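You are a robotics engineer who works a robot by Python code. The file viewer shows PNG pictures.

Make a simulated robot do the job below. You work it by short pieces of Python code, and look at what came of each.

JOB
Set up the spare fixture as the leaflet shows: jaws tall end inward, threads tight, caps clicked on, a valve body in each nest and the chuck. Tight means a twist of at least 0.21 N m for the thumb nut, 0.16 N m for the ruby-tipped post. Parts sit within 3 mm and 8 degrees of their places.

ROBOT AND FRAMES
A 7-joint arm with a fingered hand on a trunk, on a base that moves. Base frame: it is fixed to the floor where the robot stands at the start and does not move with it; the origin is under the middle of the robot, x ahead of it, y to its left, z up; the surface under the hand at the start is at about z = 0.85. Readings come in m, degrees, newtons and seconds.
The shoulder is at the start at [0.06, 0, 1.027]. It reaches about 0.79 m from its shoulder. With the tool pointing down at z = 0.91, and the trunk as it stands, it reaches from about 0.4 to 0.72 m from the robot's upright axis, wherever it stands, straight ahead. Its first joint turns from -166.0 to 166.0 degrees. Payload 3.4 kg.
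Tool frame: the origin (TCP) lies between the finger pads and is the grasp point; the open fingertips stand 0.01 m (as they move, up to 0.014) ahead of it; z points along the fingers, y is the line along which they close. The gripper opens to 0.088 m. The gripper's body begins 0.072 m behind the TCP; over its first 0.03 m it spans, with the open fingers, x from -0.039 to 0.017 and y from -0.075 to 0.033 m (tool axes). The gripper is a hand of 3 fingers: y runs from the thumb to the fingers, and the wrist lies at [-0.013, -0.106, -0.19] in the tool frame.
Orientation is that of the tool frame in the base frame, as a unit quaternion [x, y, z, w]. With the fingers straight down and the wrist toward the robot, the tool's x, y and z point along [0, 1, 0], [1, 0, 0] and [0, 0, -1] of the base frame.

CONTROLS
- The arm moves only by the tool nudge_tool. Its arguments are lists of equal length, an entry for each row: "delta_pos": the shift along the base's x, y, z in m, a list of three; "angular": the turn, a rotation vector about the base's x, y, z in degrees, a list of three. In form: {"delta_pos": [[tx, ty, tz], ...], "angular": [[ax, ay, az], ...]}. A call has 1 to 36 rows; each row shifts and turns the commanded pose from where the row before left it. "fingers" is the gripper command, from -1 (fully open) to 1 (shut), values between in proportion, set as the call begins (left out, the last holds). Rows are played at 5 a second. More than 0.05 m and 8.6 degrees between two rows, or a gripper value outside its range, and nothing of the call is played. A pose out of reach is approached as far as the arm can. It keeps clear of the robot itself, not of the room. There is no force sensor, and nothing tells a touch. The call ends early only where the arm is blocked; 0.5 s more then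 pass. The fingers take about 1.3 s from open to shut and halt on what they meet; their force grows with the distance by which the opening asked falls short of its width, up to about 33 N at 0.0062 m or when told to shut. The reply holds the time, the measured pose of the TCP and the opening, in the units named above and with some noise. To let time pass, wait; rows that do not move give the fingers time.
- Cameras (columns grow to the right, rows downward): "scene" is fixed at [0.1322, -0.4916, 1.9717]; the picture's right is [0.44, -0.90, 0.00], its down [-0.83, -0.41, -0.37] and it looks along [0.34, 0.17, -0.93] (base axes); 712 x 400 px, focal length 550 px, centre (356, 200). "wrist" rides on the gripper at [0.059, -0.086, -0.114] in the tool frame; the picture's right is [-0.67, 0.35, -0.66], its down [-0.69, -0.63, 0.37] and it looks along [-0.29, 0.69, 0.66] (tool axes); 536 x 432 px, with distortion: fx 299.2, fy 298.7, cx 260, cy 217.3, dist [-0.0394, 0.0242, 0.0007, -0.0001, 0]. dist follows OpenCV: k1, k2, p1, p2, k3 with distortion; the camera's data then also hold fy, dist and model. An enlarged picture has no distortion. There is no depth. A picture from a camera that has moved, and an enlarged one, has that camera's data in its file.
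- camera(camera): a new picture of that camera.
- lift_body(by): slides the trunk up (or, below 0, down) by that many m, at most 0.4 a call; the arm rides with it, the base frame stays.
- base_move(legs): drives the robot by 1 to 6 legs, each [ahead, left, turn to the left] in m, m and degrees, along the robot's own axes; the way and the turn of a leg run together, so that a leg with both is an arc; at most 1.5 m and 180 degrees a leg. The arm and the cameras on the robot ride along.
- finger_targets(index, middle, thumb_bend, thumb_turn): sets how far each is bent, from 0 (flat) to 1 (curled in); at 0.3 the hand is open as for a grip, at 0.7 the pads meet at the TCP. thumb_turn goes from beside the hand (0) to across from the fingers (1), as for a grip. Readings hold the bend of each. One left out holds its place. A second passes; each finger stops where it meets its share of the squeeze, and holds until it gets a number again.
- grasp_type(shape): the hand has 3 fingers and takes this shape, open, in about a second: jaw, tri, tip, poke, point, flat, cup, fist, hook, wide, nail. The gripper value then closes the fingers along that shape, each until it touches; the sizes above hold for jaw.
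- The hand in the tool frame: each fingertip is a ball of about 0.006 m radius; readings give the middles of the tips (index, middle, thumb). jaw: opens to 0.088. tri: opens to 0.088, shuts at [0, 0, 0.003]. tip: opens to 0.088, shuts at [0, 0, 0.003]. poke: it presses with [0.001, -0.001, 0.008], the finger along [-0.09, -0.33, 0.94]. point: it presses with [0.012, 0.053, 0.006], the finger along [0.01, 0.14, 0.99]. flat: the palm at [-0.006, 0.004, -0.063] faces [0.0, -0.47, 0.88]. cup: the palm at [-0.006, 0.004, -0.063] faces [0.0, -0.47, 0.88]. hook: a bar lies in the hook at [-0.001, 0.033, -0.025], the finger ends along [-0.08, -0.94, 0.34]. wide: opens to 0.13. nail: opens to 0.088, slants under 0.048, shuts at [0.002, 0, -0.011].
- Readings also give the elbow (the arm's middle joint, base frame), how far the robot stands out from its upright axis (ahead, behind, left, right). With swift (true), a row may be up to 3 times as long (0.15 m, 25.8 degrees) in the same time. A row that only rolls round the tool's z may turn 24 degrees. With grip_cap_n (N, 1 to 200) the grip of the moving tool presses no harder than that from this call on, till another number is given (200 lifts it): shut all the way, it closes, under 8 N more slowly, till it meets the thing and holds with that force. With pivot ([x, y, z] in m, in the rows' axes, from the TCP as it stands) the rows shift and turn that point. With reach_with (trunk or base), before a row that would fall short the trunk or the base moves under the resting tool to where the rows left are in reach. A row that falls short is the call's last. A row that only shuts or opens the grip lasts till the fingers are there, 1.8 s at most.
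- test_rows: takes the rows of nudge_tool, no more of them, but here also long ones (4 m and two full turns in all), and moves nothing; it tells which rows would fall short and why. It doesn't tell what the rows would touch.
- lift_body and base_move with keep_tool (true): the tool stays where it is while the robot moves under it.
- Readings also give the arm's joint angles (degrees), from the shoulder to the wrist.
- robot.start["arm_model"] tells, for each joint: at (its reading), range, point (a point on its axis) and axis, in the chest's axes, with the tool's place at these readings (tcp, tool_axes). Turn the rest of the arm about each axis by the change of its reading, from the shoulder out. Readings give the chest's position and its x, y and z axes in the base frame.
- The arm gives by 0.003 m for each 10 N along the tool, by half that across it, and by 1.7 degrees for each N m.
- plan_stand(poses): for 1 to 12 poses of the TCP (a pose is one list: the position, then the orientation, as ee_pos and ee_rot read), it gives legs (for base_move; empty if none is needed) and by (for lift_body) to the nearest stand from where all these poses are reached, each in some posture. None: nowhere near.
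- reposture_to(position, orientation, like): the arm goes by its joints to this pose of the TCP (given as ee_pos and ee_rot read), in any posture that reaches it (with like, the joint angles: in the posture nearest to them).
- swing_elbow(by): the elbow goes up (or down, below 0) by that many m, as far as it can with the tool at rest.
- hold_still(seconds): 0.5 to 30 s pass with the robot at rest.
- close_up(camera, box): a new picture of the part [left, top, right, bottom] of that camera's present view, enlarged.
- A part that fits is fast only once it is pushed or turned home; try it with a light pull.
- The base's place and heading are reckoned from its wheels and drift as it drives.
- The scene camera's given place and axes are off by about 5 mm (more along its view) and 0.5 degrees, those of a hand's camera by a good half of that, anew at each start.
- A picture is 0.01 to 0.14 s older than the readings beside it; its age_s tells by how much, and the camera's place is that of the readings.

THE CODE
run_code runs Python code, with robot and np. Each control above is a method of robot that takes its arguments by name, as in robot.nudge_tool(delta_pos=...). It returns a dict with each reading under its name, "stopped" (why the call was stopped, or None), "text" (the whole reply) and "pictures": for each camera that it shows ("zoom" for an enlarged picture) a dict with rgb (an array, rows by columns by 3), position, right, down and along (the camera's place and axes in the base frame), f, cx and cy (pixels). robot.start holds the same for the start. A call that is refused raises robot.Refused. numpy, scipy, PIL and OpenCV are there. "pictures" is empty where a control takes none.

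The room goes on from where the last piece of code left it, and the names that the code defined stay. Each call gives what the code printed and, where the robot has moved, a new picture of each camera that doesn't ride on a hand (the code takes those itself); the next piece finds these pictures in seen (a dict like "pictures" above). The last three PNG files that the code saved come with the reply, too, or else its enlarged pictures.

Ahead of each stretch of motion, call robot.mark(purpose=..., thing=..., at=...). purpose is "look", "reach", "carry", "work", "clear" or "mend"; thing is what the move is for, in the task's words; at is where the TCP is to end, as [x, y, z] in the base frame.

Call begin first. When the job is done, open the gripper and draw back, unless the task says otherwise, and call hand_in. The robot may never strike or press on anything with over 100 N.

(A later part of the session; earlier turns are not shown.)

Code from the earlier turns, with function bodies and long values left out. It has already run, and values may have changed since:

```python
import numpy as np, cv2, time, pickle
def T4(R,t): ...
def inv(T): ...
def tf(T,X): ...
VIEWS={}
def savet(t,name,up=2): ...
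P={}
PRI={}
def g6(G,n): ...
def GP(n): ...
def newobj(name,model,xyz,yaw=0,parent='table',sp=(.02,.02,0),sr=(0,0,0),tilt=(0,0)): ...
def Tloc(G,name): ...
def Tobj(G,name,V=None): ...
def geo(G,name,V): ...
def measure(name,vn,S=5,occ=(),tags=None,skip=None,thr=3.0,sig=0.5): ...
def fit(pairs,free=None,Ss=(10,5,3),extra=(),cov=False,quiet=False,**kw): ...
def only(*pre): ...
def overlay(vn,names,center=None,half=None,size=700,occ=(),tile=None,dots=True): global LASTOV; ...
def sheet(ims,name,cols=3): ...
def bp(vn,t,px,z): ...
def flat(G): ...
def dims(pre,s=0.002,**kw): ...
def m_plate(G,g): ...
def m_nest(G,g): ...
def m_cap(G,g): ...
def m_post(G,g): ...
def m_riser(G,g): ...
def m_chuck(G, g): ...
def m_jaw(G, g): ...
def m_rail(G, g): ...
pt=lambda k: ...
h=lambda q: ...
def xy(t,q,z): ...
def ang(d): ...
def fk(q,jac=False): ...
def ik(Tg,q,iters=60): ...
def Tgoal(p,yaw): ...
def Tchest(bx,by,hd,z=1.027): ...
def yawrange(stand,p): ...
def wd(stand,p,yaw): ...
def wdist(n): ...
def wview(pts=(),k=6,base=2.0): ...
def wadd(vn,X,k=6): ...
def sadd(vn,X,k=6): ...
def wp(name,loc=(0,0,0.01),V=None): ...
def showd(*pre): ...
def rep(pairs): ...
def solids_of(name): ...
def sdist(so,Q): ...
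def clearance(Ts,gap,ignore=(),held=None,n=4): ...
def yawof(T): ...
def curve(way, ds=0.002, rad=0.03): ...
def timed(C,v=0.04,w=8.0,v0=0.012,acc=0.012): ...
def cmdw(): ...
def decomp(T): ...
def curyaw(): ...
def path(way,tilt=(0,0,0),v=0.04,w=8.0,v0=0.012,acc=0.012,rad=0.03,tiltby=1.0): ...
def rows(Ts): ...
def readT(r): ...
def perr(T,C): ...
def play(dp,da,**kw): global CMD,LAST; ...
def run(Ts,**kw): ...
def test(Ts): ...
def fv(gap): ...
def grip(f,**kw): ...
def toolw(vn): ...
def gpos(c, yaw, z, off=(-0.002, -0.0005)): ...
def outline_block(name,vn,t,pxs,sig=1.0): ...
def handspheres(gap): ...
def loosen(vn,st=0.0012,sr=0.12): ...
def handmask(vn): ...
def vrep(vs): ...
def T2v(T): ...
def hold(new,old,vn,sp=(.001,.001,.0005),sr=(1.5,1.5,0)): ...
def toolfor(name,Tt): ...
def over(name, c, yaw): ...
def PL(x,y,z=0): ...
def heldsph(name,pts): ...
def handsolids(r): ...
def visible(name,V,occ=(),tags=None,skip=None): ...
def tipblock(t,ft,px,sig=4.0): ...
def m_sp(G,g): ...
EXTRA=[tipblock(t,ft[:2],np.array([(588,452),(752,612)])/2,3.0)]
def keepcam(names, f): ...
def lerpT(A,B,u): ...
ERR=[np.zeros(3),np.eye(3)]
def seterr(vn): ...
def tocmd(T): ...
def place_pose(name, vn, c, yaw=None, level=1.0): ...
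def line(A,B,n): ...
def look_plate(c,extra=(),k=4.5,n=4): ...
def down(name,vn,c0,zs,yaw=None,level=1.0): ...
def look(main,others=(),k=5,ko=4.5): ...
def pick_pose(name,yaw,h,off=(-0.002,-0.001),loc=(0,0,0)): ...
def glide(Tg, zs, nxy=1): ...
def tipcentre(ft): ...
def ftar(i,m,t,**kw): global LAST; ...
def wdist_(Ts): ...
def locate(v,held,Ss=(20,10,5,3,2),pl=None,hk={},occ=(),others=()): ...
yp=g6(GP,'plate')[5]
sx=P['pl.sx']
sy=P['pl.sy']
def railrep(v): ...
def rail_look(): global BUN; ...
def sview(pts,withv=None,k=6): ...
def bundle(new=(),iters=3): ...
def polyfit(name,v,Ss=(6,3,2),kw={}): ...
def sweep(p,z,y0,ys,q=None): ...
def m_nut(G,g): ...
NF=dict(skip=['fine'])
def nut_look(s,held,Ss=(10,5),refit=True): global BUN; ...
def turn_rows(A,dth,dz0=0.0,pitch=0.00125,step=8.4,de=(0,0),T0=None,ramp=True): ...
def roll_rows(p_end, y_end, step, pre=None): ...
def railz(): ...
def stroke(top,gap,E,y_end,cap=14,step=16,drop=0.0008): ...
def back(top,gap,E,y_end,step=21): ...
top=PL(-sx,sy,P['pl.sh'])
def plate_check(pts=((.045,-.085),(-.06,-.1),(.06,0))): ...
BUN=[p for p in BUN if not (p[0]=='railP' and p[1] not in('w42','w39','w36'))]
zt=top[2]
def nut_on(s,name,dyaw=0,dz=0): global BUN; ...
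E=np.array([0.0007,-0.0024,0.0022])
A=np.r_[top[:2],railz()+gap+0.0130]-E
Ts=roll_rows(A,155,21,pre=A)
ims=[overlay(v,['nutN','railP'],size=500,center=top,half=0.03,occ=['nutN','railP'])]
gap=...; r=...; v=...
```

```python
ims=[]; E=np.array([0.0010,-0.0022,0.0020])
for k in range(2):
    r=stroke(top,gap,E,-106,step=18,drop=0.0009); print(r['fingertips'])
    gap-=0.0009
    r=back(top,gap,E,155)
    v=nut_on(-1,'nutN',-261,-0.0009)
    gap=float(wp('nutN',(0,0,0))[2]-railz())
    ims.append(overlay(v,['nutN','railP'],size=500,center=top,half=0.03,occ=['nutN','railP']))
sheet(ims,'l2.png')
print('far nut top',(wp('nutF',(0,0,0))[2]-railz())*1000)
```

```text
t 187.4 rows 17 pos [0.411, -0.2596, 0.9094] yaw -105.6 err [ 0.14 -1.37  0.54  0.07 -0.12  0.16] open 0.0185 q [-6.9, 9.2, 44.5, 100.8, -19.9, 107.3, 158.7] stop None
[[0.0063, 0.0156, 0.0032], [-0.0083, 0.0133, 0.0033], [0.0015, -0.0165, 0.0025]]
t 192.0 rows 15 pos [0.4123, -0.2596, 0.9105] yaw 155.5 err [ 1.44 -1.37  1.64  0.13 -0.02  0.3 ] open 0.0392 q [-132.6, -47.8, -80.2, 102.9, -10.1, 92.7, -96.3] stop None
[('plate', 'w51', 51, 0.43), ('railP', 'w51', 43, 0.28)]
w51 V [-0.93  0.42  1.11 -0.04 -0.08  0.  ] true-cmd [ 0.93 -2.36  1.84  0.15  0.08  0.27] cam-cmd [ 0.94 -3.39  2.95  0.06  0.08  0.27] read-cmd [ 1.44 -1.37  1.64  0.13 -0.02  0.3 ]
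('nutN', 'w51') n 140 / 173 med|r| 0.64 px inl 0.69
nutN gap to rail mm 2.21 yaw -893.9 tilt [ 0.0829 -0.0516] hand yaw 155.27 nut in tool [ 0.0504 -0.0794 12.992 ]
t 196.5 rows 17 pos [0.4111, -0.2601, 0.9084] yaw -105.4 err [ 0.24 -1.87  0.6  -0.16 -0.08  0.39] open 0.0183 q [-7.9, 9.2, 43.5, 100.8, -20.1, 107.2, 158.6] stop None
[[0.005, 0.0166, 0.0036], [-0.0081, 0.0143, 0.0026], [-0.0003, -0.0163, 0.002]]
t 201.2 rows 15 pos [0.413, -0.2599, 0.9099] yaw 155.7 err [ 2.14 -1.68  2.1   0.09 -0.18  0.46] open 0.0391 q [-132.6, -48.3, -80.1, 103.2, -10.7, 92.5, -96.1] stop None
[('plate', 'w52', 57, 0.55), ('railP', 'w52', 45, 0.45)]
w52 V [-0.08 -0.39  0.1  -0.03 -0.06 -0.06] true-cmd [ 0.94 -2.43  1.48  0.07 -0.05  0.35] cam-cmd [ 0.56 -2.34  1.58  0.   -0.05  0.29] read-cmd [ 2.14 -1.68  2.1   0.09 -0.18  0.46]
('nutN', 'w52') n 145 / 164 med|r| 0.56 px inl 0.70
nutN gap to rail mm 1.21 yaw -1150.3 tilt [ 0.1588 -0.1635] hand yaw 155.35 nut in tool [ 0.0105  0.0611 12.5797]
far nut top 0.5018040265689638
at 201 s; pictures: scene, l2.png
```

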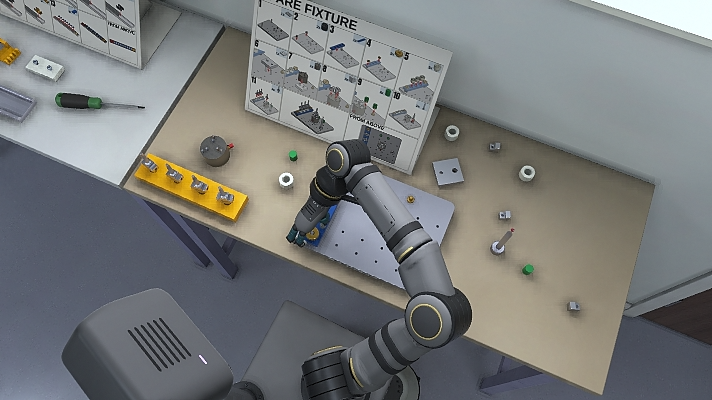

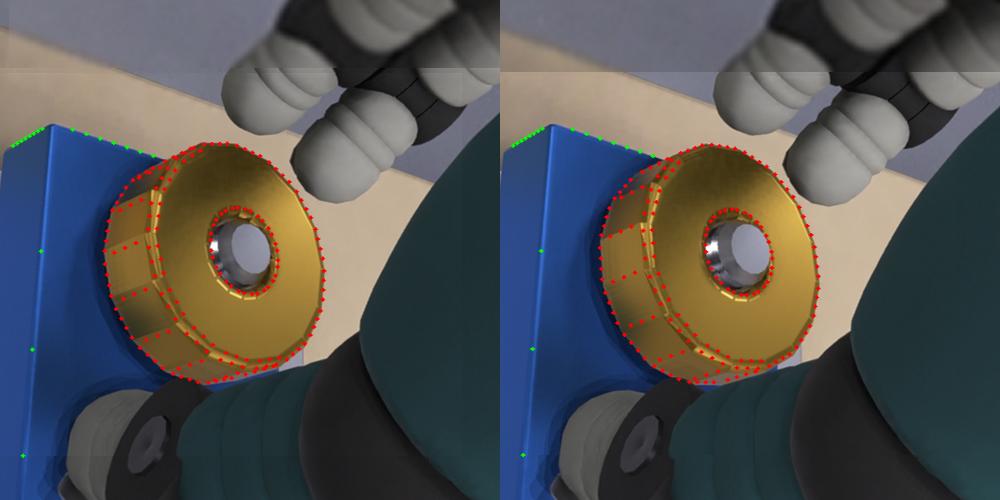

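```python
r=stroke(top,0.0011,E,-50,step=16,cap=32,drop=0.0007); print(r['fingertips'])
v=nut_on(-1,'nutN',-205,-0.0007)
sheet([overlay(v,['nutN','railP'],size=800,center=top,half=0.03,occ=['nutN','railP'])],'l2.png')
```

```text
t 205.4 rows 15 pos [0.4115, -0.2593, 0.9063] yaw -49.3 err [ 0.64 -1.08 -0.6   0.3  -0.23  0.5 ] open 0.0162 q [-8.2, -16.4, 42.7, 120.9, -25.9, 78.4, 105.6] stop None
[[0.0059, 0.016, 0.0032], [-0.0093, 0.0139, 0.0026], [0.0006, -0.0161, 0.0022]]
[('plate', 'w53', 216, 0.23), ('railP', 'w53', 125, 0.31)]
w53 V [-0.9  -0.    0.4   0.02  0.05 -0.04] true-cmd [-0.26 -2.91  0.97  0.28 -0.21  0.54] cam-cmd [ 0.44 -2.33  1.37  0.23 -0.19  0.5 ] read-cmd [ 0.64 -1.08 -0.6   0.3  -0.23  0.5 ]
('nutN', 'w53') n 102 / 120 med|r| 0.51 px inl 0.75
nutN gap to rail mm 0.45 yaw -1346.6 tilt [0.1687 0.0093] hand yaw -49.46 nut in tool [ 1.2433  0.4128 11.9197]
at 205 s; pictures: scene, l2.png
```

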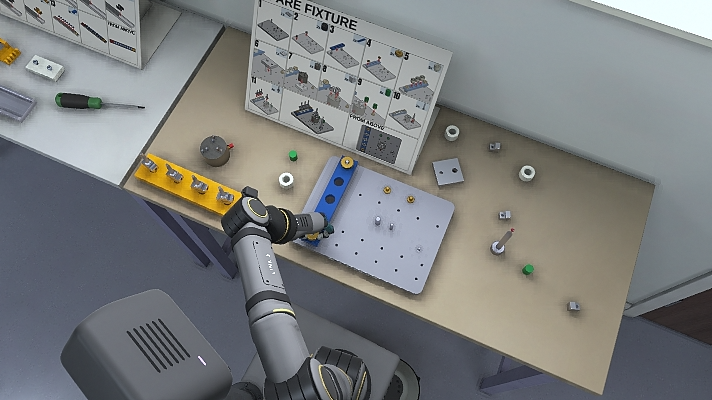

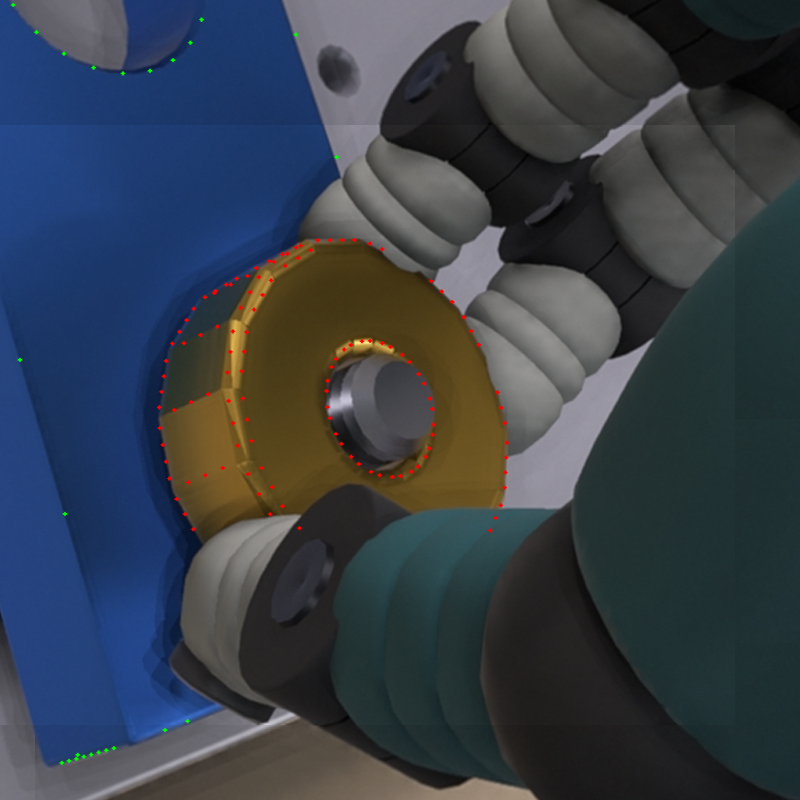

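```python
p0=cmdw()[:3,3]; y0=P['nutN.5']
r=run([Tgoal(p0,y) for y in (-57,-68,-78)]); print(r['fingertips'])
v=nut_on(-1,'nutN',-22,0); print('nut turned (mod 22.5)',P['nutN.5']-y0)
sheet([overlay(v,['nutN','railP'],size=800,center=top,half=0.03,occ=['nutN','railP'])],'l2.png')
```

```text
t 206.6 rows 3 pos [0.4118, -0.259, 0.9059] yaw -77.3 err [ 0.94 -0.78 -1.    0.35 -0.29  0.54] open 0.017 q [-3.9, -1.7, 49.0, 110.4, -26.2, 95.4, 133.5] stop None
[[0.0059, 0.016, 0.0032], [-0.0085, 0.0132, 0.004], [-0.0007, -0.016, 0.0028]]
[('plate', 'w54', 317, 0.28), ('railP', 'w54', 113, 0.33)]
w54 V [ 0.34  0.1   0.96  0.13  0.15 -0.17] true-cmd [-0.1  -2.55  0.7   0.35 -0.35  0.53] cam-cmd [-0.45 -2.54  1.66  0.19 -0.23  0.36] read-cmd [ 0.94 -0.78 -1.    0.35 -0.29  0.54]
('nutN', 'w54') n 113 / 127 med|r| 0.58 px inl 0.78
nutN gap to rail mm 0.59 yaw -1370.1 tilt [ 0.2243 -0.1047] hand yaw -77.47 nut in tool [ 1.1426 -0.0096 11.5225]
nut turned (mod 22.5) -23.509713025333212
at 207 s; pictures: scene, l2.png
```

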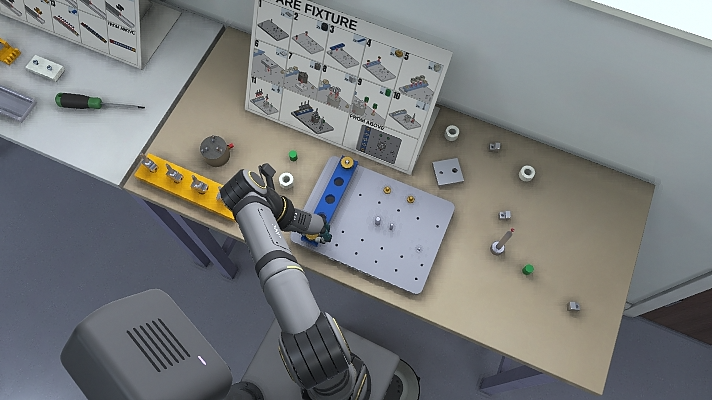

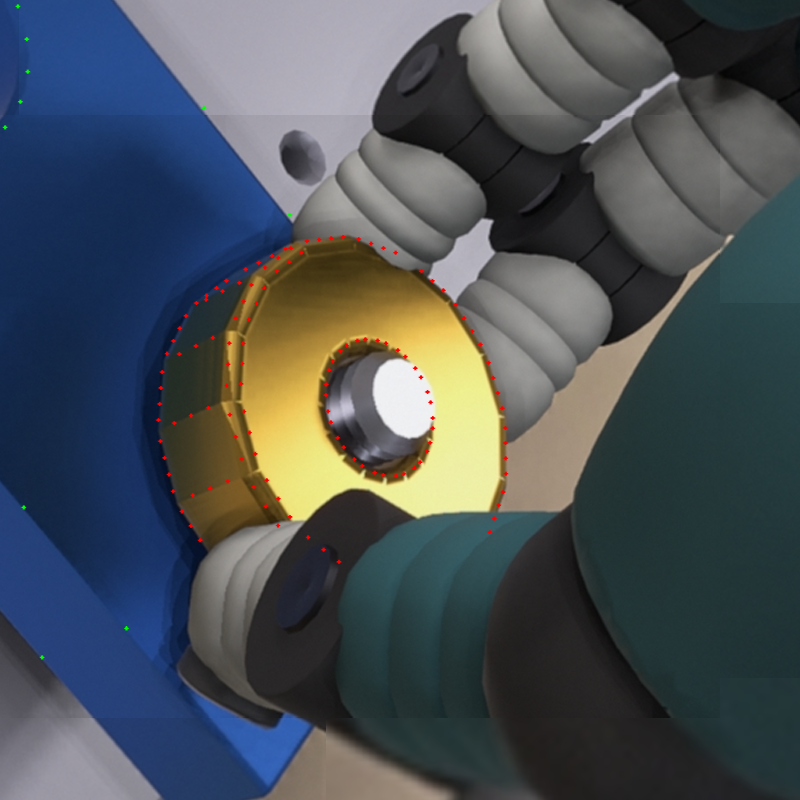

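```python
p0=cmdw()[:3,3]; y0=P['nutN.5']
r=run([Tgoal(p0,y) for y in (-86,-96,-107)]); print(r['fingertips'])
v=nut_on(-1,'nutN',-15,0); print('nut turned (mod 22.5)',P['nutN.5']-y0)
sheet([overlay(v,['nutN','railP'],size=800,center=top,half=0.03,occ=['nutN','railP'])],'l2.png')
```

```text
t 207.7 rows 3 pos [0.4118, -0.2602, 0.9088] yaw -106.0 err [ 0.94 -1.98  1.9   0.15 -0.36  0.81] open 0.0169 q [-5.1, 9.6, 46.5, 101.0, -20.2, 106.8, 159.6] stop None
[[0.0041, 0.0154, 0.0037], [-0.0094, 0.0146, 0.0029], [-0.0033, -0.0159, 0.0021]]
[('plate', 'w55', 257, 0.42), ('railP', 'w55', 75, 0.29)]
w55 V [-0.29  1.34 -0.71  0.04  0.01 -0.07] true-cmd [ 0.82 -2.25  1.2   0.27 -0.43  0.87] cam-cmd [ 1.48 -1.04  0.5   0.24 -0.41  0.81] read-cmd [ 0.94 -1.98  1.9   0.15 -0.36  0.81]
('nutN', 'w55') n 106 / 124 med|r| 0.56 px inl 0.67
nutN gap to rail mm 0.61 yaw -1392.8 tilt [ 0.0746 -0.2065] hand yaw -106.13 nut in tool [ 0.1969  0.0699 11.99  ]
nut turned (mod 22.5) -22.643272974969477
at 208 s; pictures: scene, l2.png
```

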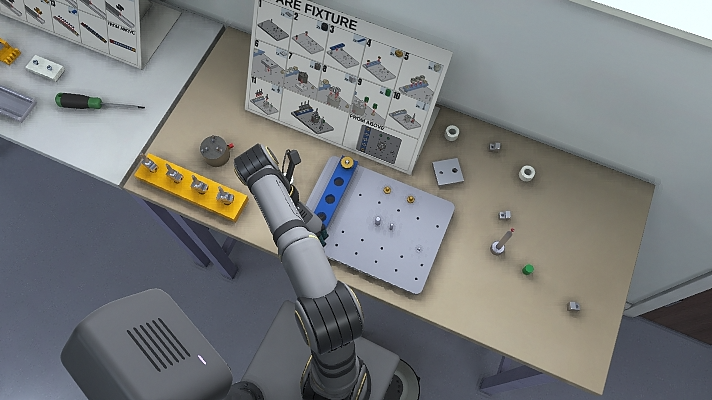

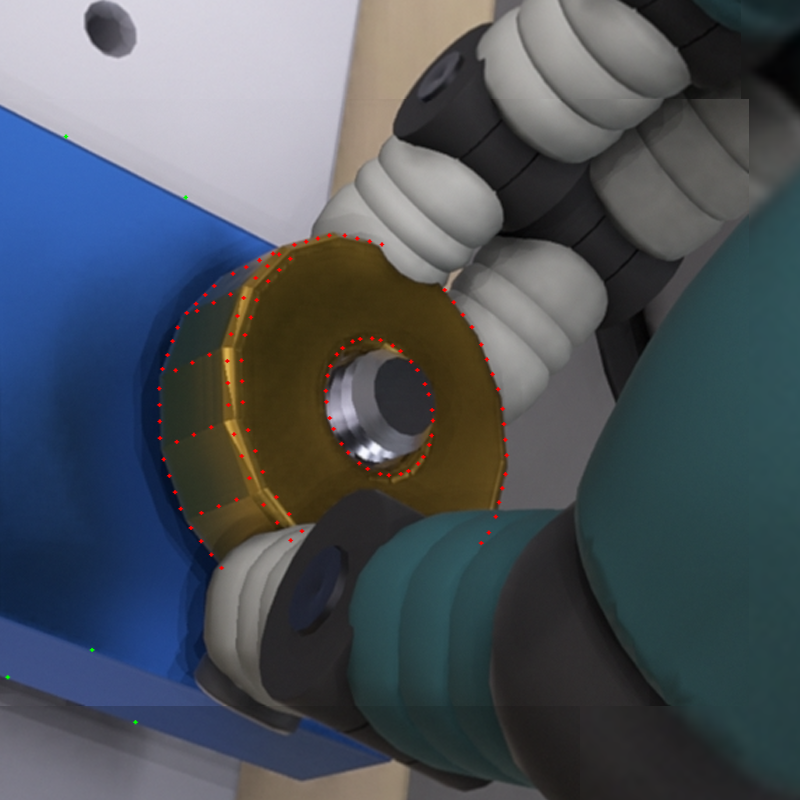

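```python
p0=cmdw()[:3,3]; y0=P['nutN.5']
Ts=[Tgoal(p0,y) for y in (-113,-120)]; test(Ts)
r=run(Ts); print(r['fingertips'])
v1=nut_on(-1,'nutN',-6,0); print('nut turned (mod 22.5)',P['nutN.5']-y0)
robot.mark(purpose='clear',thing='second thumb nut',at=list(map(float,p0+[0,0,0.05])))
r=grip(fv(0.046))
v2=nut_on(-1,'nutN',0,0); print('nut turned',P['nutN.5']-y0,'spring back',perr(toolw(v2),toolw(v1)))
sheet([overlay(vv,['nutN','railP'],size=700,center=top,half=0.03,occ=['nutN','railP']) for vv in (v1,v2)],'l2.png')
```

```text
2 rows: every row is in reach
fingertips at the last pose, as now bent (base frame): [[0.408, -0.276, 0.905], [0.397, -0.269, 0.905], [0.417, -0.244, 0.907]]
t 208.5 rows 2 pos [0.4119, -0.2583, 0.9086] yaw -119.1 err [ 1.04 -0.08  1.7   0.02 -0.24  0.72] open 0.0157 q [-5.5, 12.4, 44.0, 98.0, -15.1, 109.4, 170.6] stop None
[[0.0074, 0.0158, 0.0023], [-0.0089, 0.0143, 0.0031], [-0.0036, -0.0156, 0.0026]]
[('plate', 'w56', 214, 0.33), ('railP', 'w56', 75, 0.37)]
w56 V [-1.4  -0.03 -1.3   0.04  0.01 -0.11] true-cmd [-0.41 -1.58  0.86  0.03 -0.51  0.8 ] cam-cmd [ 0.81 -2.3  -0.42  0.   -0.48  0.69] read-cmd [ 1.04 -0.08  1.7   0.02 -0.24  0.72]
('nutN', 'w56') n 112 / 139 med|r| 0.48 px inl 0.79
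nutN gap to rail mm 0.40 yaw -1395.0 tilt [-0.1038 -0.2827] hand yaw -119.20 nut in tool [ 1.6508  0.0574 11.8788]
nut turned (mod 22.5) -2.2419946992115456
t 209.9 rows 1 pos [0.4116, -0.2607, 0.9093] yaw -119.3 err [ 0.74 -2.48  2.4   0.07 -0.49  0.47] open 0.0458 q [-5.6, 12.4, 43.6, 97.7, -15.1, 109.7, 170.6] stop None
tips [[0.0051, 0.0293, 0.0039], [-0.0083, 0.0287, 0.0028], [0.0003, -0.03, 0.0022]] bend [0.49, 0.49, 0.5, 1.0]
[('plate', 'w57', 219, 0.37), ('railP', 'w57', 75, 0.3)]
w57 V [-0.61  0.38 -0.77  0.08 -0.    0.01] true-cmd [ 1.11 -2.85  2.63  0.04 -0.41  0.36] cam-cmd [ 1.84 -2.82  1.86 -0.02 -0.38  0.36] read-cmd [ 0.74 -2.48  2.4   0.07 -0.49  0.47]
('nutN', 'w57') n 146 / 173 med|r| 0.58 px inl 0.77
nutN gap to rail mm 0.83 yaw -1395.3 tilt [ 0.0096 -0.1233] hand yaw -119.64 nut in tool [-0.3015 -0.4757 13.2001]
nut turned -2.4973875986822804 spring back [ 1.515  -1.269   1.7706  0.0137  0.0975 -0.4372]
at 210 s; pictures: scene, l2.png
```

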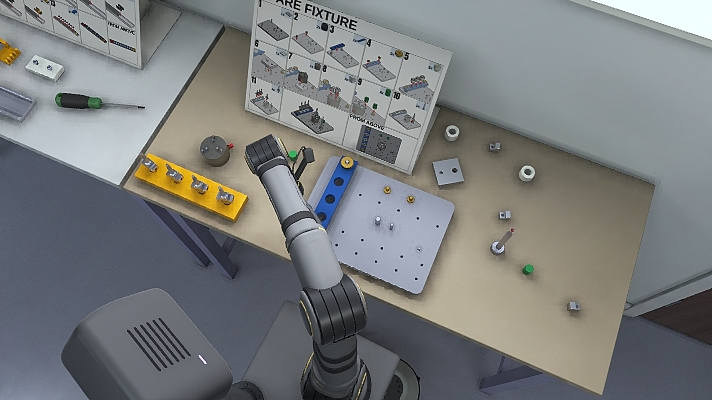

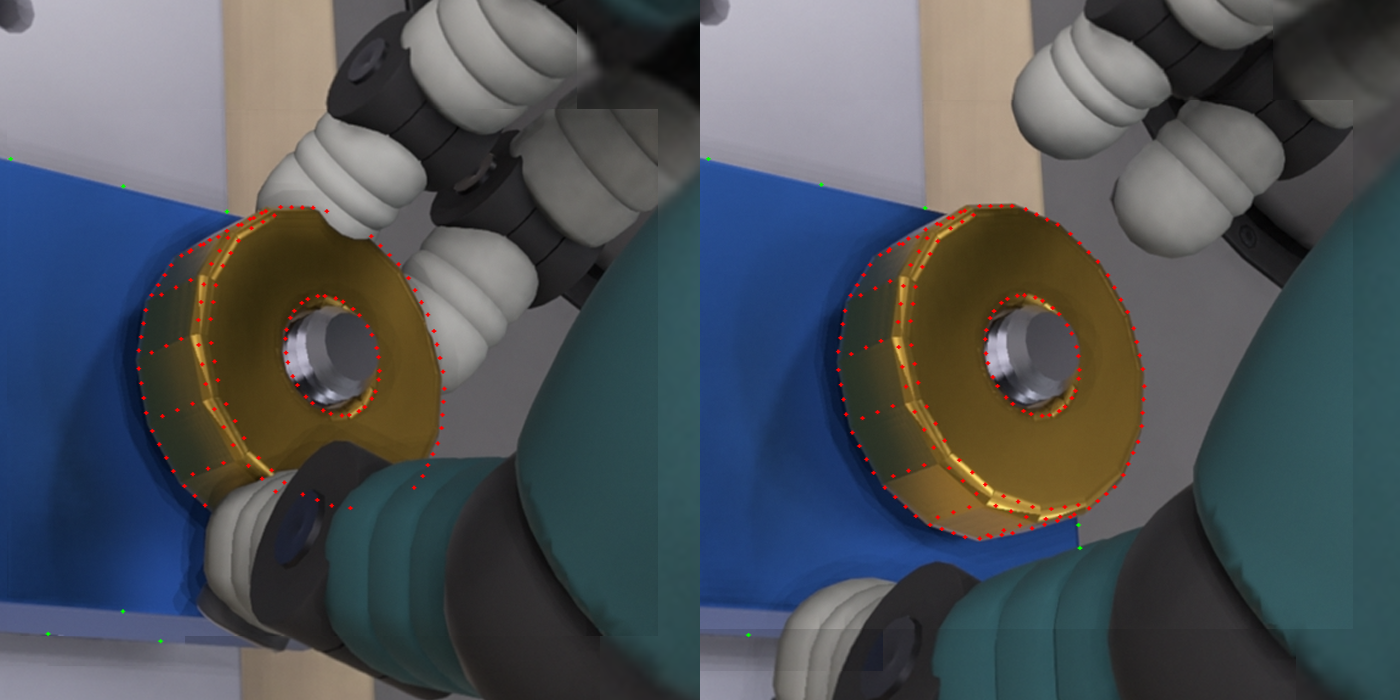

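```python
seterr('w57'); ERR[0]=np.array([0.0008,-0.0025,0.0018])
robot.mark(purpose='work',thing='second thumb nut',at=list(map(float,top)))
def nut_pose(top,yaw,gap,off): return Tgoal(gpos(top,yaw,railz()+gap+0.0118,off)-ERR[0],yaw)
Tg=nut_pose(top,-45,0.0003,(-0.0035,0))
Ts=roll_rows(Tg[:3,3],-45,20); r=run(Ts)
y0=P['nutN.5']
Ts=turn_rows(top,-40,pitch=0,step=8); r=run([cmdw()]+Ts,fingers=1,grip_cap_n=200); print(r['fingertips'])
v1=nut_on(-1,'nutN',-15,0); print('nut turned (mod 22.5)',P['nutN.5']-y0)
sheet([overlay(vv,['nutN','railP'],size=700,center=top,half=0.03,occ=['nutN','railP']) for vv in (v1,)],'l2.png')
```

```text
t 211.7 rows 5 pos [0.4148, -0.2573, 0.9079] yaw -44.4 err [ 1.28 -1.86  2.1   0.16 -0.15  0.44] open 0.0458 q [-9.5, -17.5, 41.2, 122.0, -26.4, 75.3, 101.4] stop None
t 214.9 rows 7 pos [0.4205, -0.2642, 0.9067] yaw -84.3 err [ 5.96 -6.6   0.9  -0.26  0.    0.52] open 0.0122 q [-4.6, 3.1, 48.0, 107.0, -26.9, 99.3, 139.9] stop None
[[0.0052, 0.0022, -0.0002], [-0.0123, 0.0114, 0.0032], [0.0081, 0.0016, -0.0055]]
[('plate', 'w58', 314, 0.31), ('railP', 'w58', 124, 0.29)]
w58 V [ 2.31 -0.24  0.21  0.09  0.08  0.26] true-cmd [ 7.63 -6.31  1.13 -0.14 -0.16  0.28] cam-cmd [ 5.38 -6.76  1.34 -0.24 -0.09  0.55] read-cmd [ 5.96 -6.6   0.9  -0.26  0.    0.52]
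('nutN', 'w58') n 74 / 90 med|r| 0.40 px inl 0.78
nutN gap to rail mm 1.10 yaw -1419.1 tilt [0.1288 0.2877] hand yaw -84.72 nut in tool [-9.9359 -4.7288 10.2949]
nut turned (mod 22.5) -23.853178654941985
at 215 s; pictures: scene, l2.png
```

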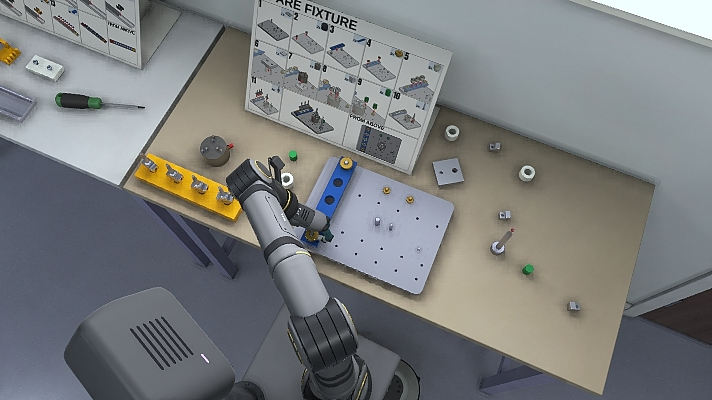

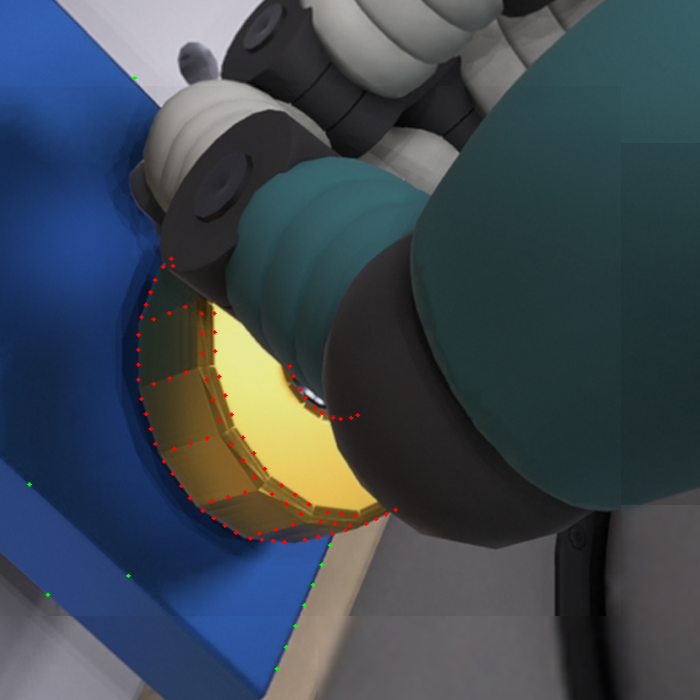

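```python
print(r['text'])
C=cmdw(); Rt=C[:3,:3]
robot.mark(purpose='mend',thing='second thumb nut',at=list(map(float,C[:3,3]+[0,0,0.02])))
d=Rt@np.array([0.013,0.009,0])
Ts=[T4(Rt,C[:3,3]+d*0.6),T4(Rt,C[:3,3]+d),T4(Rt,C[:3,3]+d+[0,0,0.008]),T4(Rt,C[:3,3]+d+[0,0,0.02])]
r=run(Ts,grip_cap_n=4); print(r['fingertips'])
r=run([T4(Rt,gpos(top,-85,C[2,3]+0.022,(0,0))-ERR[0]*[1,1,0])],fingers=fv(0.046)); print(r['fingertips'])
s=plate_check(((.045,-.085),(-.06,-.1),(.06,0)))
v=look(PL(-sx,sy,.040),[PL(-.044,sy,.027),PL(-.045,.03),PL(-.1,.14),PL(-.1,.05),PL(.045,.03),PL(sx,sy,.04)],k=5,ko=4)
savet(VIEWS[v]['tiles'][0],'l1.png')
```

```text
time_s: 214.9
ee_pos: [0.4205, -0.2642, 0.9067]
ee_rot: [0.999, 0.05, 0.0, 0.002]
opening: 0.0122
shape: jaw
bend: [0.72, 0.65, 0.67, 0.98]
fingertips: [[0.0052, 0.0022, -0.0002], [-0.0123, 0.0114, 0.0032], [0.0081, 0.0016, -0.0055]]
joint angles: [-4.6, 3.1, 48.0, 107.0, -26.9, 99.3, 139.9]
elbow: [0.2115, -0.404, 1.1665]
joints allow a turn about the tool's z of: [40.0, -320.0]
trunk travel left (down, up): [-0.38, 0.21]
robot x, y, heading: [0.1174, -0.432, 0.1]
stands out: [0.368, 0.255, 0.332, 0.268]
chest position: [0.1193, -0.4314, 0.905]
chest axes: [[1.0, 0.0025, -0.0009], [-0.0025, 1.0, 0.0004], [0.0009, -0.0004, 1.0]]
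t 216.4 rows 4 pos [0.4291, -0.2661, 0.9278] yaw -84.4 err [ 0.8  -0.7   2.    0.2  -0.09  0.41] open 0.0011 q [-3.7, 2.4, 46.7, 103.4, -27.2, 101.7, 136.3] stop None
[[0.0049, 0.0004, 0.0033], [-0.0098, 0.0051, 0.0038], [0.0001, -0.0057, 0.0012]]
t 217.2 rows 1 pos [0.4059, -0.2563, 0.9293] yaw -84.4 err [ 1.7  -2.15  1.5   0.2  -0.09  0.41] open 0.0409 q [-5.5, 0.4, 48.2, 104.8, -24.4, 102.8, 139.0] stop None
[[0.0052, 0.0282, 0.0024], [-0.0099, 0.0276, 0.0033], [0.0002, -0.0286, 0.0028]]
('ptmp', 's59') n 156 / 156 med|r| 0.07 px inl 1.00
plate moved [-1.6088  0.369   0.      0.      0.      0.4463]
at 217 s; pictures: scene, l1.png
```

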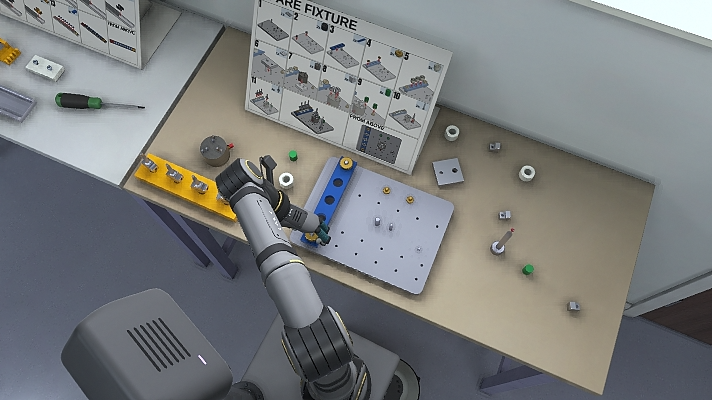

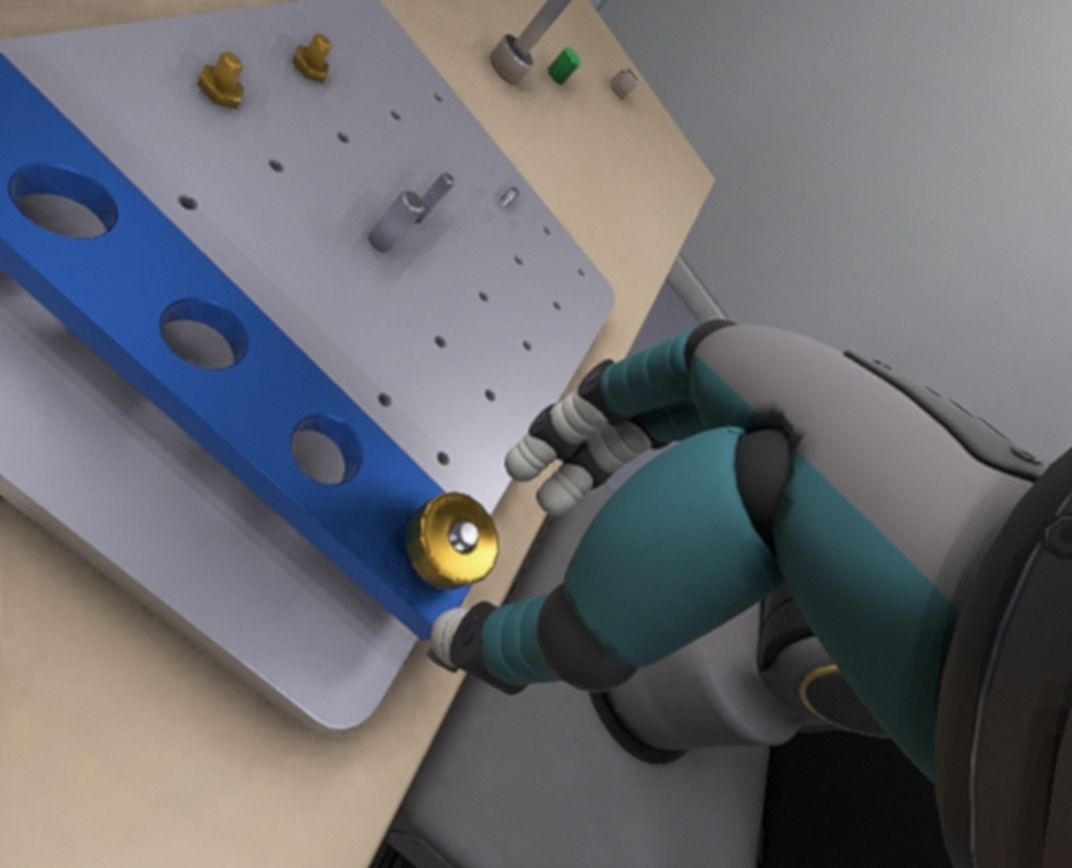

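```python
vlast=v
for vn in VIEWS:
    if vn[0]=='w': loosen(vn,0.0008,0.06)
BUN=[p for p in BUN if not (p[0]=='plate' and p[1] in ('w24','w25','w26','w27','w30','w32','w33','w34','w35'))]
t0=time.time(); bundle(); print(time.time()-t0)
print(P['tz'],g6(GP,'H'),g6(GP,'S'),g6(GP,'B1'),EXTRA[0](GP)); showd('sp','pl','ra','ne','ri','ch','ja','ca','po'); print(g6(GP,'railP'))
sx=P['pl.sx']; sy=P['pl.sy']
def replate(s):
    PRI['plate.0']=(P['plate.0'],.02); PRI['plate.1']=(P['plate.1'],.02); o=g6(GP,'plate')
    fit([('plate',s,dict(tags=['hole']))],only('plate'),Ss=(12,6,3,2)); print('plate',g6(GP,'plate'),'moved',(g6(GP,'plate')-o)*[1e3,1e3,1e3,1,1,1])
replate('s59'); yp=g6(GP,'plate')[5]
v=vlast
prs=[('plate',v,dict(skip=['foot'],occ=['nutN','railP','spF','spN'])),('railP',v,dict(occ=['nutN','plate','nutF']))]
fit(prs,only('V'+v),Ss=(20,10,4,2)); vrep([v]); seterr(v)
fit(prs[1:],only('railP'),Ss=(4,2)); print(g6(GP,'railP'))
y0=P['nutN.5']; polyfit('nutN',v); print('nut turned (mod 22.5)',P['nutN.5']-y0,(wp('nutN',(0,0,0))[2]-railz())*1000)
sheet([overlay(v,['nutN','railP'],size=700,center=PL(-sx,sy,.04),half=0.035,occ=['nutN','railP'])],'l2.png')
```

```text
22.245455265045166
0.8496313258085448 [-0.0023  0.001  -0.0037  0.1673 -0.1176  0.3297] [-0.0001  0.     -0.0046  0.029   0.323  -0.1278] [ 0.0029  0.0013 -0.0003 -0.0256  0.0492 -0.1964] [-0.9966  1.1868  1.2096 -0.9465]
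sp {'r': 10.91, 'h': 15.53, 'hr': 4.48}
pl {'h': 17.54, 'a': 109.65, 'b': 149.82, 'x1': 45.11, 'x2': -47.91, 'x3': -79.93, 'y0': 50.02, 'dy': 45.03, 'hr': 3.04, 'sx': 87.96, 'sy': 100.11, 'sr': 3.7, 'sh': 44.84, 'pby': -10.08, 'psy': -41.09, 'px': 0.05, 'pbr': 5.44, 'psr': 3.4, 'ph': 28.08, 'qx': -19.9, 'qy': -112.03, 'qr': 2.92, 'qh': 8.69, 'nx': 78.06, 'ny1': 0.0, 'ny2': -55.04, 'nr': 3.84, 'nh': 16.14, 'nb': 4.43}
ra {'a': 104.73, 'b': 18.87, 'h': 11.64, 'sx': 88.08, 'sr': 5.12, 'nx': 44.04, 'nr': 10.88}
ne {'r': 15.48, 'h': 29.07, 'z0': 11.07, 'sr': 9.46, 'hr': 7.2, 'ch': 0.43}
ri {'a': 28.83, 'b': 28.81, 'h': 13.12, 'yb': 14.86, 'ys': -16.19, 'rb': 5.84, 'rs': 3.86}
ch {'r': 28.81, 'h': 41.71, 'r1': 13.51, 'r2': 23.52, 'pr': 2.45, 'ph': 8.72}
ja {'a': 10.53, 'b': 7.31, 'h1': 12.5, 'h2': 20.4, 'xs': -0.17, 'hx': 4.91, 'hr': 3.47}
ca {'r': 8.85, 'h': 21.47}
po {'r': 13.76, 'h': 17.41, 'sr': 5.96, 'sh': 104.92, 'H': 127.46, 'br': 3.29}
[ 0.      0.1004  0.0338 -0.0257  0.1409 -0.175 ]
('plate', 's59') n 156 / 156 med|r| 0.05 px inl 1.00
plate [ 0.5063 -0.3547  0.      0.      0.      3.0319] moved [-1.5996  0.3618  0.      0.      0.      0.4447]
('plate', 'w60') n 335 / 337 med|r| 0.32 px inl 0.91
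('railP', 'w60') n 108 / 110 med|r| 0.26 px inl 0.83
w60 V [0.31 0.04 0.08 0.16 0.03 0.03] true-cmd [ 0.9  -2.58  1.2   0.29 -0.19  0.27] cam-cmd [ 0.6  -2.57  1.28  0.13 -0.17  0.3 ] read-cmd [ 1.7  -2.15  1.5   0.2  -0.09  0.41]
('railP', 'w60') n 109 / 110 med|r| 0.24 px inl 0.94
[ 0.      0.1005  0.0337  0.2093  0.1085 -0.1935]
('nutN', 'w60') n 150 / 164 med|r| 0.56 px inl 0.71
nut turned (mod 22.5) -0.1704752326918424 1.492909077111193
at 217 s; pictures: l2.png
```

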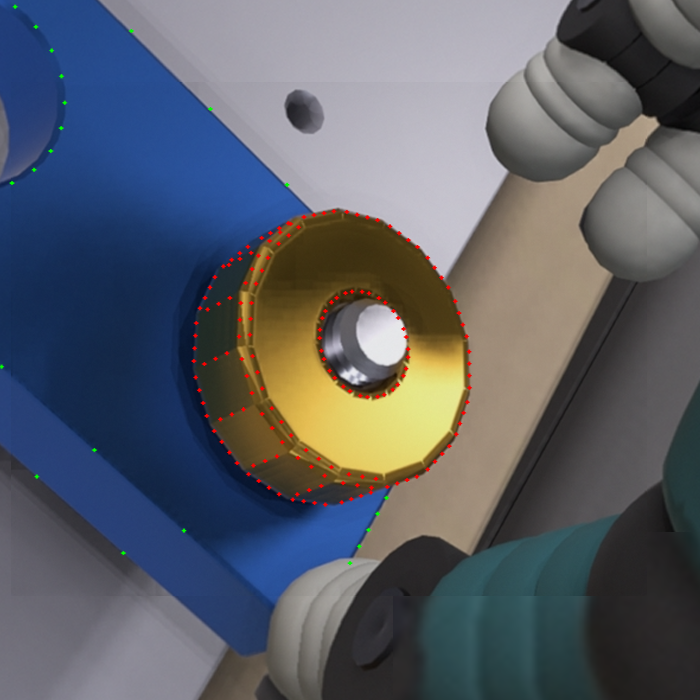

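```python
top=PL(-sx,sy,P['pl.sh']); ERR[0]=np.array([0.0008,-0.0025,0.0016])
Tg=nut_pose(top,-40,0.0005,(0.0003,0)); p0=cmdw()[:3,3]
robot.mark(purpose='work',thing='second thumb nut',at=list(map(float,Tg[:3,3])))
Ts=path([(Tg[:3,3]+[0,0,0.018],-55),(Tg[:3,3],-40)],v=0.015,v0=0.006,acc=0.006,rad=0.008); print(clearance(Ts,0.044,['plate']))
r=run(Ts)
v0=nut_on(-1,'nutN',0,-0.0007); y0=P['nutN.5']
```

```text
[('railP', (0.9, 7, 0)), ('spN', (18.8, 7, 0)), ('table', (46.2, 7, 24)), ('nest1', (118.6, 0, 24))]
t 219.4 rows 8 pos [0.4084, -0.2614, 0.9073] yaw -39.6 err [-0.31 -2.49  1.41  0.18  0.15  0.22] open 0.0447 q [-11.9, -21.2, 38.2, 124.8, -25.0, 72.3, 95.7] stop None
[('plate', 'w61', 152, 0.23), ('railP', 'w61', 149, 0.33)]
w61 V [-0.39 -0.15  0.64  0.01  0.01 -0.03] true-cmd [ 0.56 -3.29  1.63  0.1   0.15  0.29] cam-cmd [ 0.93 -3.09  2.26  0.09  0.15  0.26] read-cmd [-0.31 -2.49  1.41  0.18  0.15  0.22]
('nutN', 'w61') n 131 / 164 med|r| 0.44 px inl 0.73
nutN gap to rail mm 0.94 yaw -1419.0 tilt [-0.3917  0.4729] hand yaw -39.71 nut in tool [ 1.2622 -0.4275 11.3906]
at 219 s; pictures: scene, 607_zoom.png, 608_zoom.png, 609_zoom.png
```

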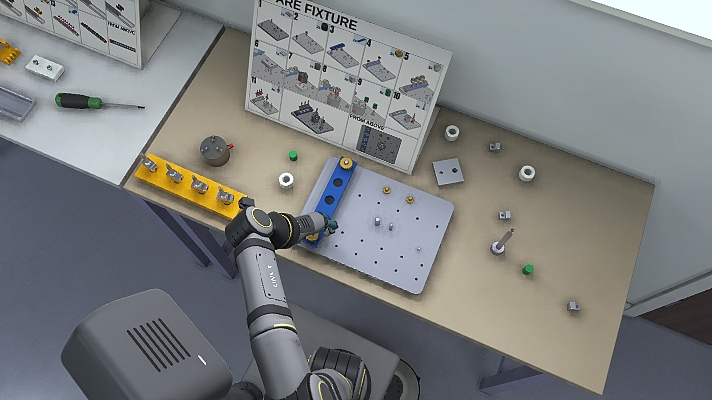

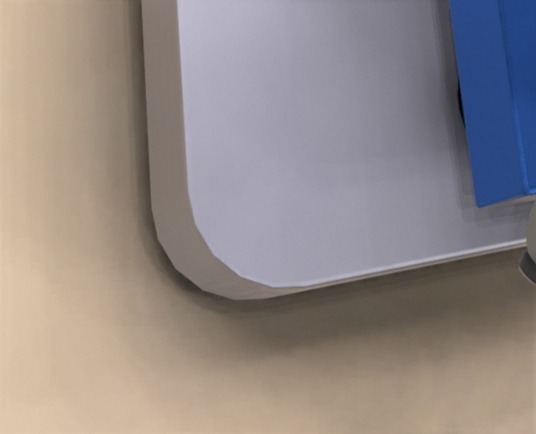

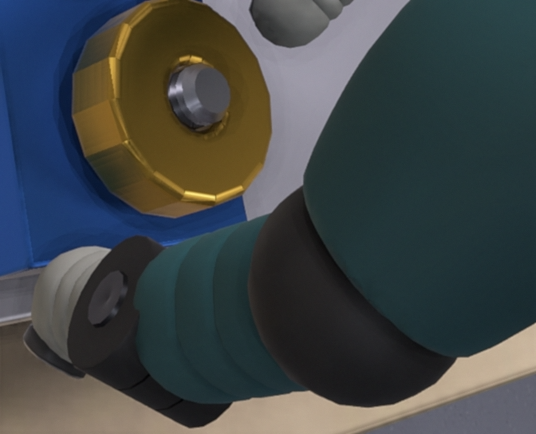

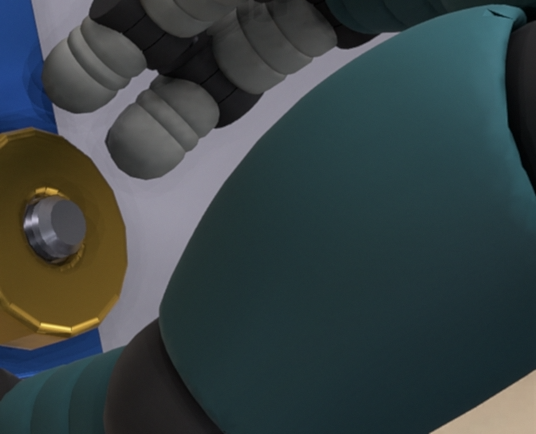

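```python
C=cmdw(); p0=C[:3,3]+C[:3,:3]@[0.0008,-0.0003,0]+[0,0,0.0005]
r=run([Tgoal(p0,-40),Tgoal(p0,-40)]+[Tgoal(p0,y) for y in (-46,-54,-62,-69,-74)],fingers=1,grip_cap_n=32); print(r['fingertips'])
v1=nut_on(-1,'nutN',-5,0); print('nut turned (mod 22.5)',P['nutN.5']-y0)
sheet([overlay(vv,['nutN','railP'],size=700,center=top,half=0.03,occ=['nutN','railP']) for vv in (v1,)],'l2.png')
```

```text
t 222.3 rows 7 pos [0.4116, -0.2588, 0.909] yaw -73.1 err [ 2.61 -0.7   2.61  0.27 -0.37  0.71] open 0.0153 q [-4.7, -3.9, 48.2, 111.8, -26.6, 93.2, 129.5] stop None
[[0.0085, 0.0124, 0.0019], [-0.009, 0.0163, 0.0029], [-0.007, -0.0151, 0.0016]]
[('plate', 'w62', 288, 0.3), ('railP', 'w62', 117, 0.28)]
w62 V [-0.39 -1.01 -0.42  0.11  0.04 -0.12] true-cmd [ 2.55 -1.85  1.68  0.31 -0.43  0.84] cam-cmd [ 3.22 -2.7   1.26  0.2  -0.42  0.73] read-cmd [ 2.61 -0.7   2.61  0.27 -0.37  0.71]
('nutN', 'w62') n 99 / 120 med|r| 0.54 px inl 0.69
nutN gap to rail mm 0.08 yaw -1418.6 tilt [ 0.0353 -0.0398] hand yaw -73.16 nut in tool [-2.0331  0.9259 12.7865]
nut turned (mod 22.5) 0.3798833469336387
at 222 s; pictures: scene, l2.png
```

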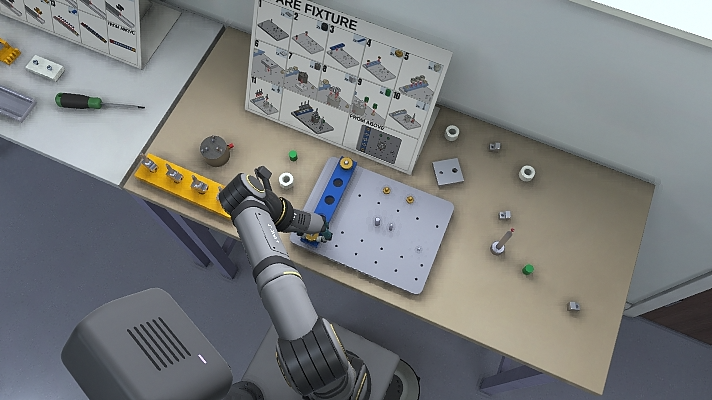

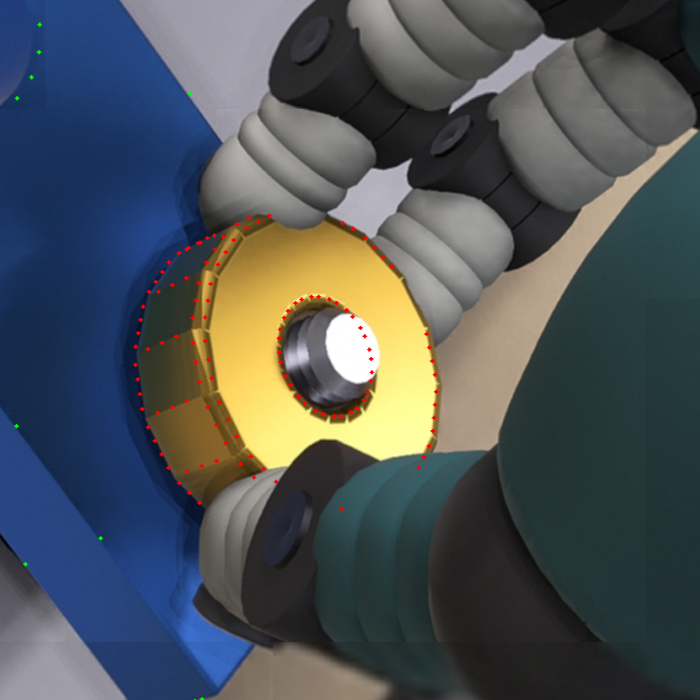

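```python
robot.mark(purpose='clear',thing='second thumb nut',at=list(map(float,p0+[0,0,0.05])))
r=grip(fv(0.046))
v2=nut_on(-1,'nutN',0,0); print('nut turned',P['nutN.5']-y0,'spring back',perr(toolw(v2),toolw(v1)))
s=sview([PL(sx,sy,.04),PL(.045,-.085),PL(-.06,-.1),PL(.06,0)]); replate(s)
sheet([overlay(vv,['nutN','railP'],size=700,center=top,half=0.03,occ=['nutN','railP']) for vv in (v2,)]+[overlay(s,['nutF','railP'],size=700,center=PL(sx,sy,.04),half=0.03,occ=['nutF'])],'l2.png')
for k in ('nest1','nest2','nest3'):
    print(k,wp(k))
    for yaw in range(-100,101,25):
        T=Tgoal(gpos(wp(k),yaw,0.874),yaw); print('  ',yaw,[c for c in clearance([T],0.046,[k]) if c[0]!='table'][:2],wdist_([T]))
```

```text
t 223.8 rows 1 pos [0.4115, -0.26, 0.9077] yaw -73.4 err [ 2.51 -1.9   1.31  0.25 -0.26  0.36] open 0.0448 q [-4.7, -4.0, 48.2, 111.9, -26.3, 93.4, 129.7] stop None
tips [[0.0046, 0.029, 0.0031], [-0.0095, 0.0282, 0.0036], [0.0003, -0.0296, 0.002]] bend [0.49, 0.49, 0.5, 1.0]
[('plate', 'w63', 301, 0.29), ('railP', 'w63', 116, 0.28)]
w63 V [ 0.27 -0.22 -0.62  0.01  0.08 -0.  ] true-cmd [ 1.06 -2.68  1.52  0.31 -0.35  0.41] cam-cmd [ 0.87 -2.97  0.9   0.28 -0.27  0.41] read-cmd [ 2.51 -1.9   1.31  0.25 -0.26  0.36]
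('nutN', 'w63') n 154 / 173 med|r| 0.69 px inl 0.63
nutN gap to rail mm 0.21 yaw -1418.2 tilt [0.3309 0.1103] hand yaw -73.59 nut in tool [-0.3935  0.55   12.5115]
nut turned 0.7664159092289538 spring back [-1.4851 -0.8289 -0.1607  0.0017  0.0846 -0.4306]
('plate', 's64') n 156 / 156 med|r| 0.06 px inl 1.00
plate [ 0.5063 -0.3547  0.      0.      0.      3.0288] moved [ 0.0136 -0.0152  0.      0.      0.     -0.0031]
nest1 [ 0.508  -0.1431  0.8596]
   -100 [('plate', (23.6, 0, 1)), ('railP', (40.1, 0, 6))] 0.537
   -75 [('plate', (23.6, 0, 13)), ('railP', (40.3, 0, 18))] 0.505
   -50 [('plate', (26.0, 0, 14)), ('cap1', (38.1, 0, 1))] 0.464
   -25 [('cap1', (25.0, 0, 2)), ('plate', (33.7, 0, 14))] 0.421
   0 [('cap1', (18.7, 0, 2)), ('plate', (46.0, 0, 13))] 0.385
   25 [('cap1', (19.1, 0, 14)), ('plate', (45.4, 0, 25))] 0.364
   50 [('cap1', (22.0, 0, 14)), ('plate', (34.6, 0, 26))] 0.366
   75 [('plate', (27.6, 0, 25)), ('cap1', (33.6, 0, 14))] 0.391
   100 [('plate', (25.5, 0, 25)), ('railP', (46.5, 0, 30))] 0.429
nest2 [ 0.7804 -0.4236  0.8596]
   -100 [('leaflet', (-62.9, 0, 41)), ('wall', (-37.1, 0, 43))] 0.636
   -75 [('leaflet', (-76.0, 0, 43)), ('wall', (2.3, 0, 43))] 0.591
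   -50 [('leaflet', (-48.2, 0, 43)), ('wall', (22.2, 0, 6))] 0.551
   -25 [('leaflet', (-8.5, 0, 43)), ('wall', (14.6, 0, 6))] 0.524
   0 [('wall', (15.2, 0, 6)), ('leaflet', (18.7, 0, 40))] 0.517
   25 [('leaflet', (11.0, 0, 6)), ('wall', (14.4, 0, 18))] 0.534
   50 [('leaflet', (-0.7, 0, 6)), ('wall', (20.4, 0, 18))] 0.568
   75 [('leaflet', (-5.0, 0, 6)), ('wall', (32.8, 0, 40))] 0.611
   100 [('wall', (-6.0, 0, 42)), ('leaflet', (-4.3, 0, 18))] 0.654
nest3 [ 0.7606 -0.6121  0.8596]
   -100 [('wall', (-7.6, 0, 43)), ('jaw1', (44.1, 0, 27))] 0.612
   -75 [('wall', (31.9, 0, 43)), ('jaw1', (51.3, 0, 27))] 0.57
   -50 [('wall', (51.7, 0, 6)), ('jaw1', (63.3, 0, 26))] 0.538
   -25 [('wall', (44.2, 0, 6)), ('jaw2', (66.6, 0, 28))] 0.525
   0 [('wall', (44.8, 0, 6)), ('jaw1', (60.4, 0, 2))] 0.535
   25 [('wall', (44.0, 0, 18)), ('jaw1', (46.9, 0, 3))] 0.565
   50 [('jaw1', (40.6, 0, 3)), ('wall', (50.0, 0, 18))] 0.607
   75 [('jaw1', (41.2, 0, 15)), ('wall', (62.4, 0, 40))] 0.651
   100 [('wall', (23.6, 0, 42)), ('jaw1', (43.4, 0, 15))] 0.69
at 224 s; pictures: scene, l2.png
```

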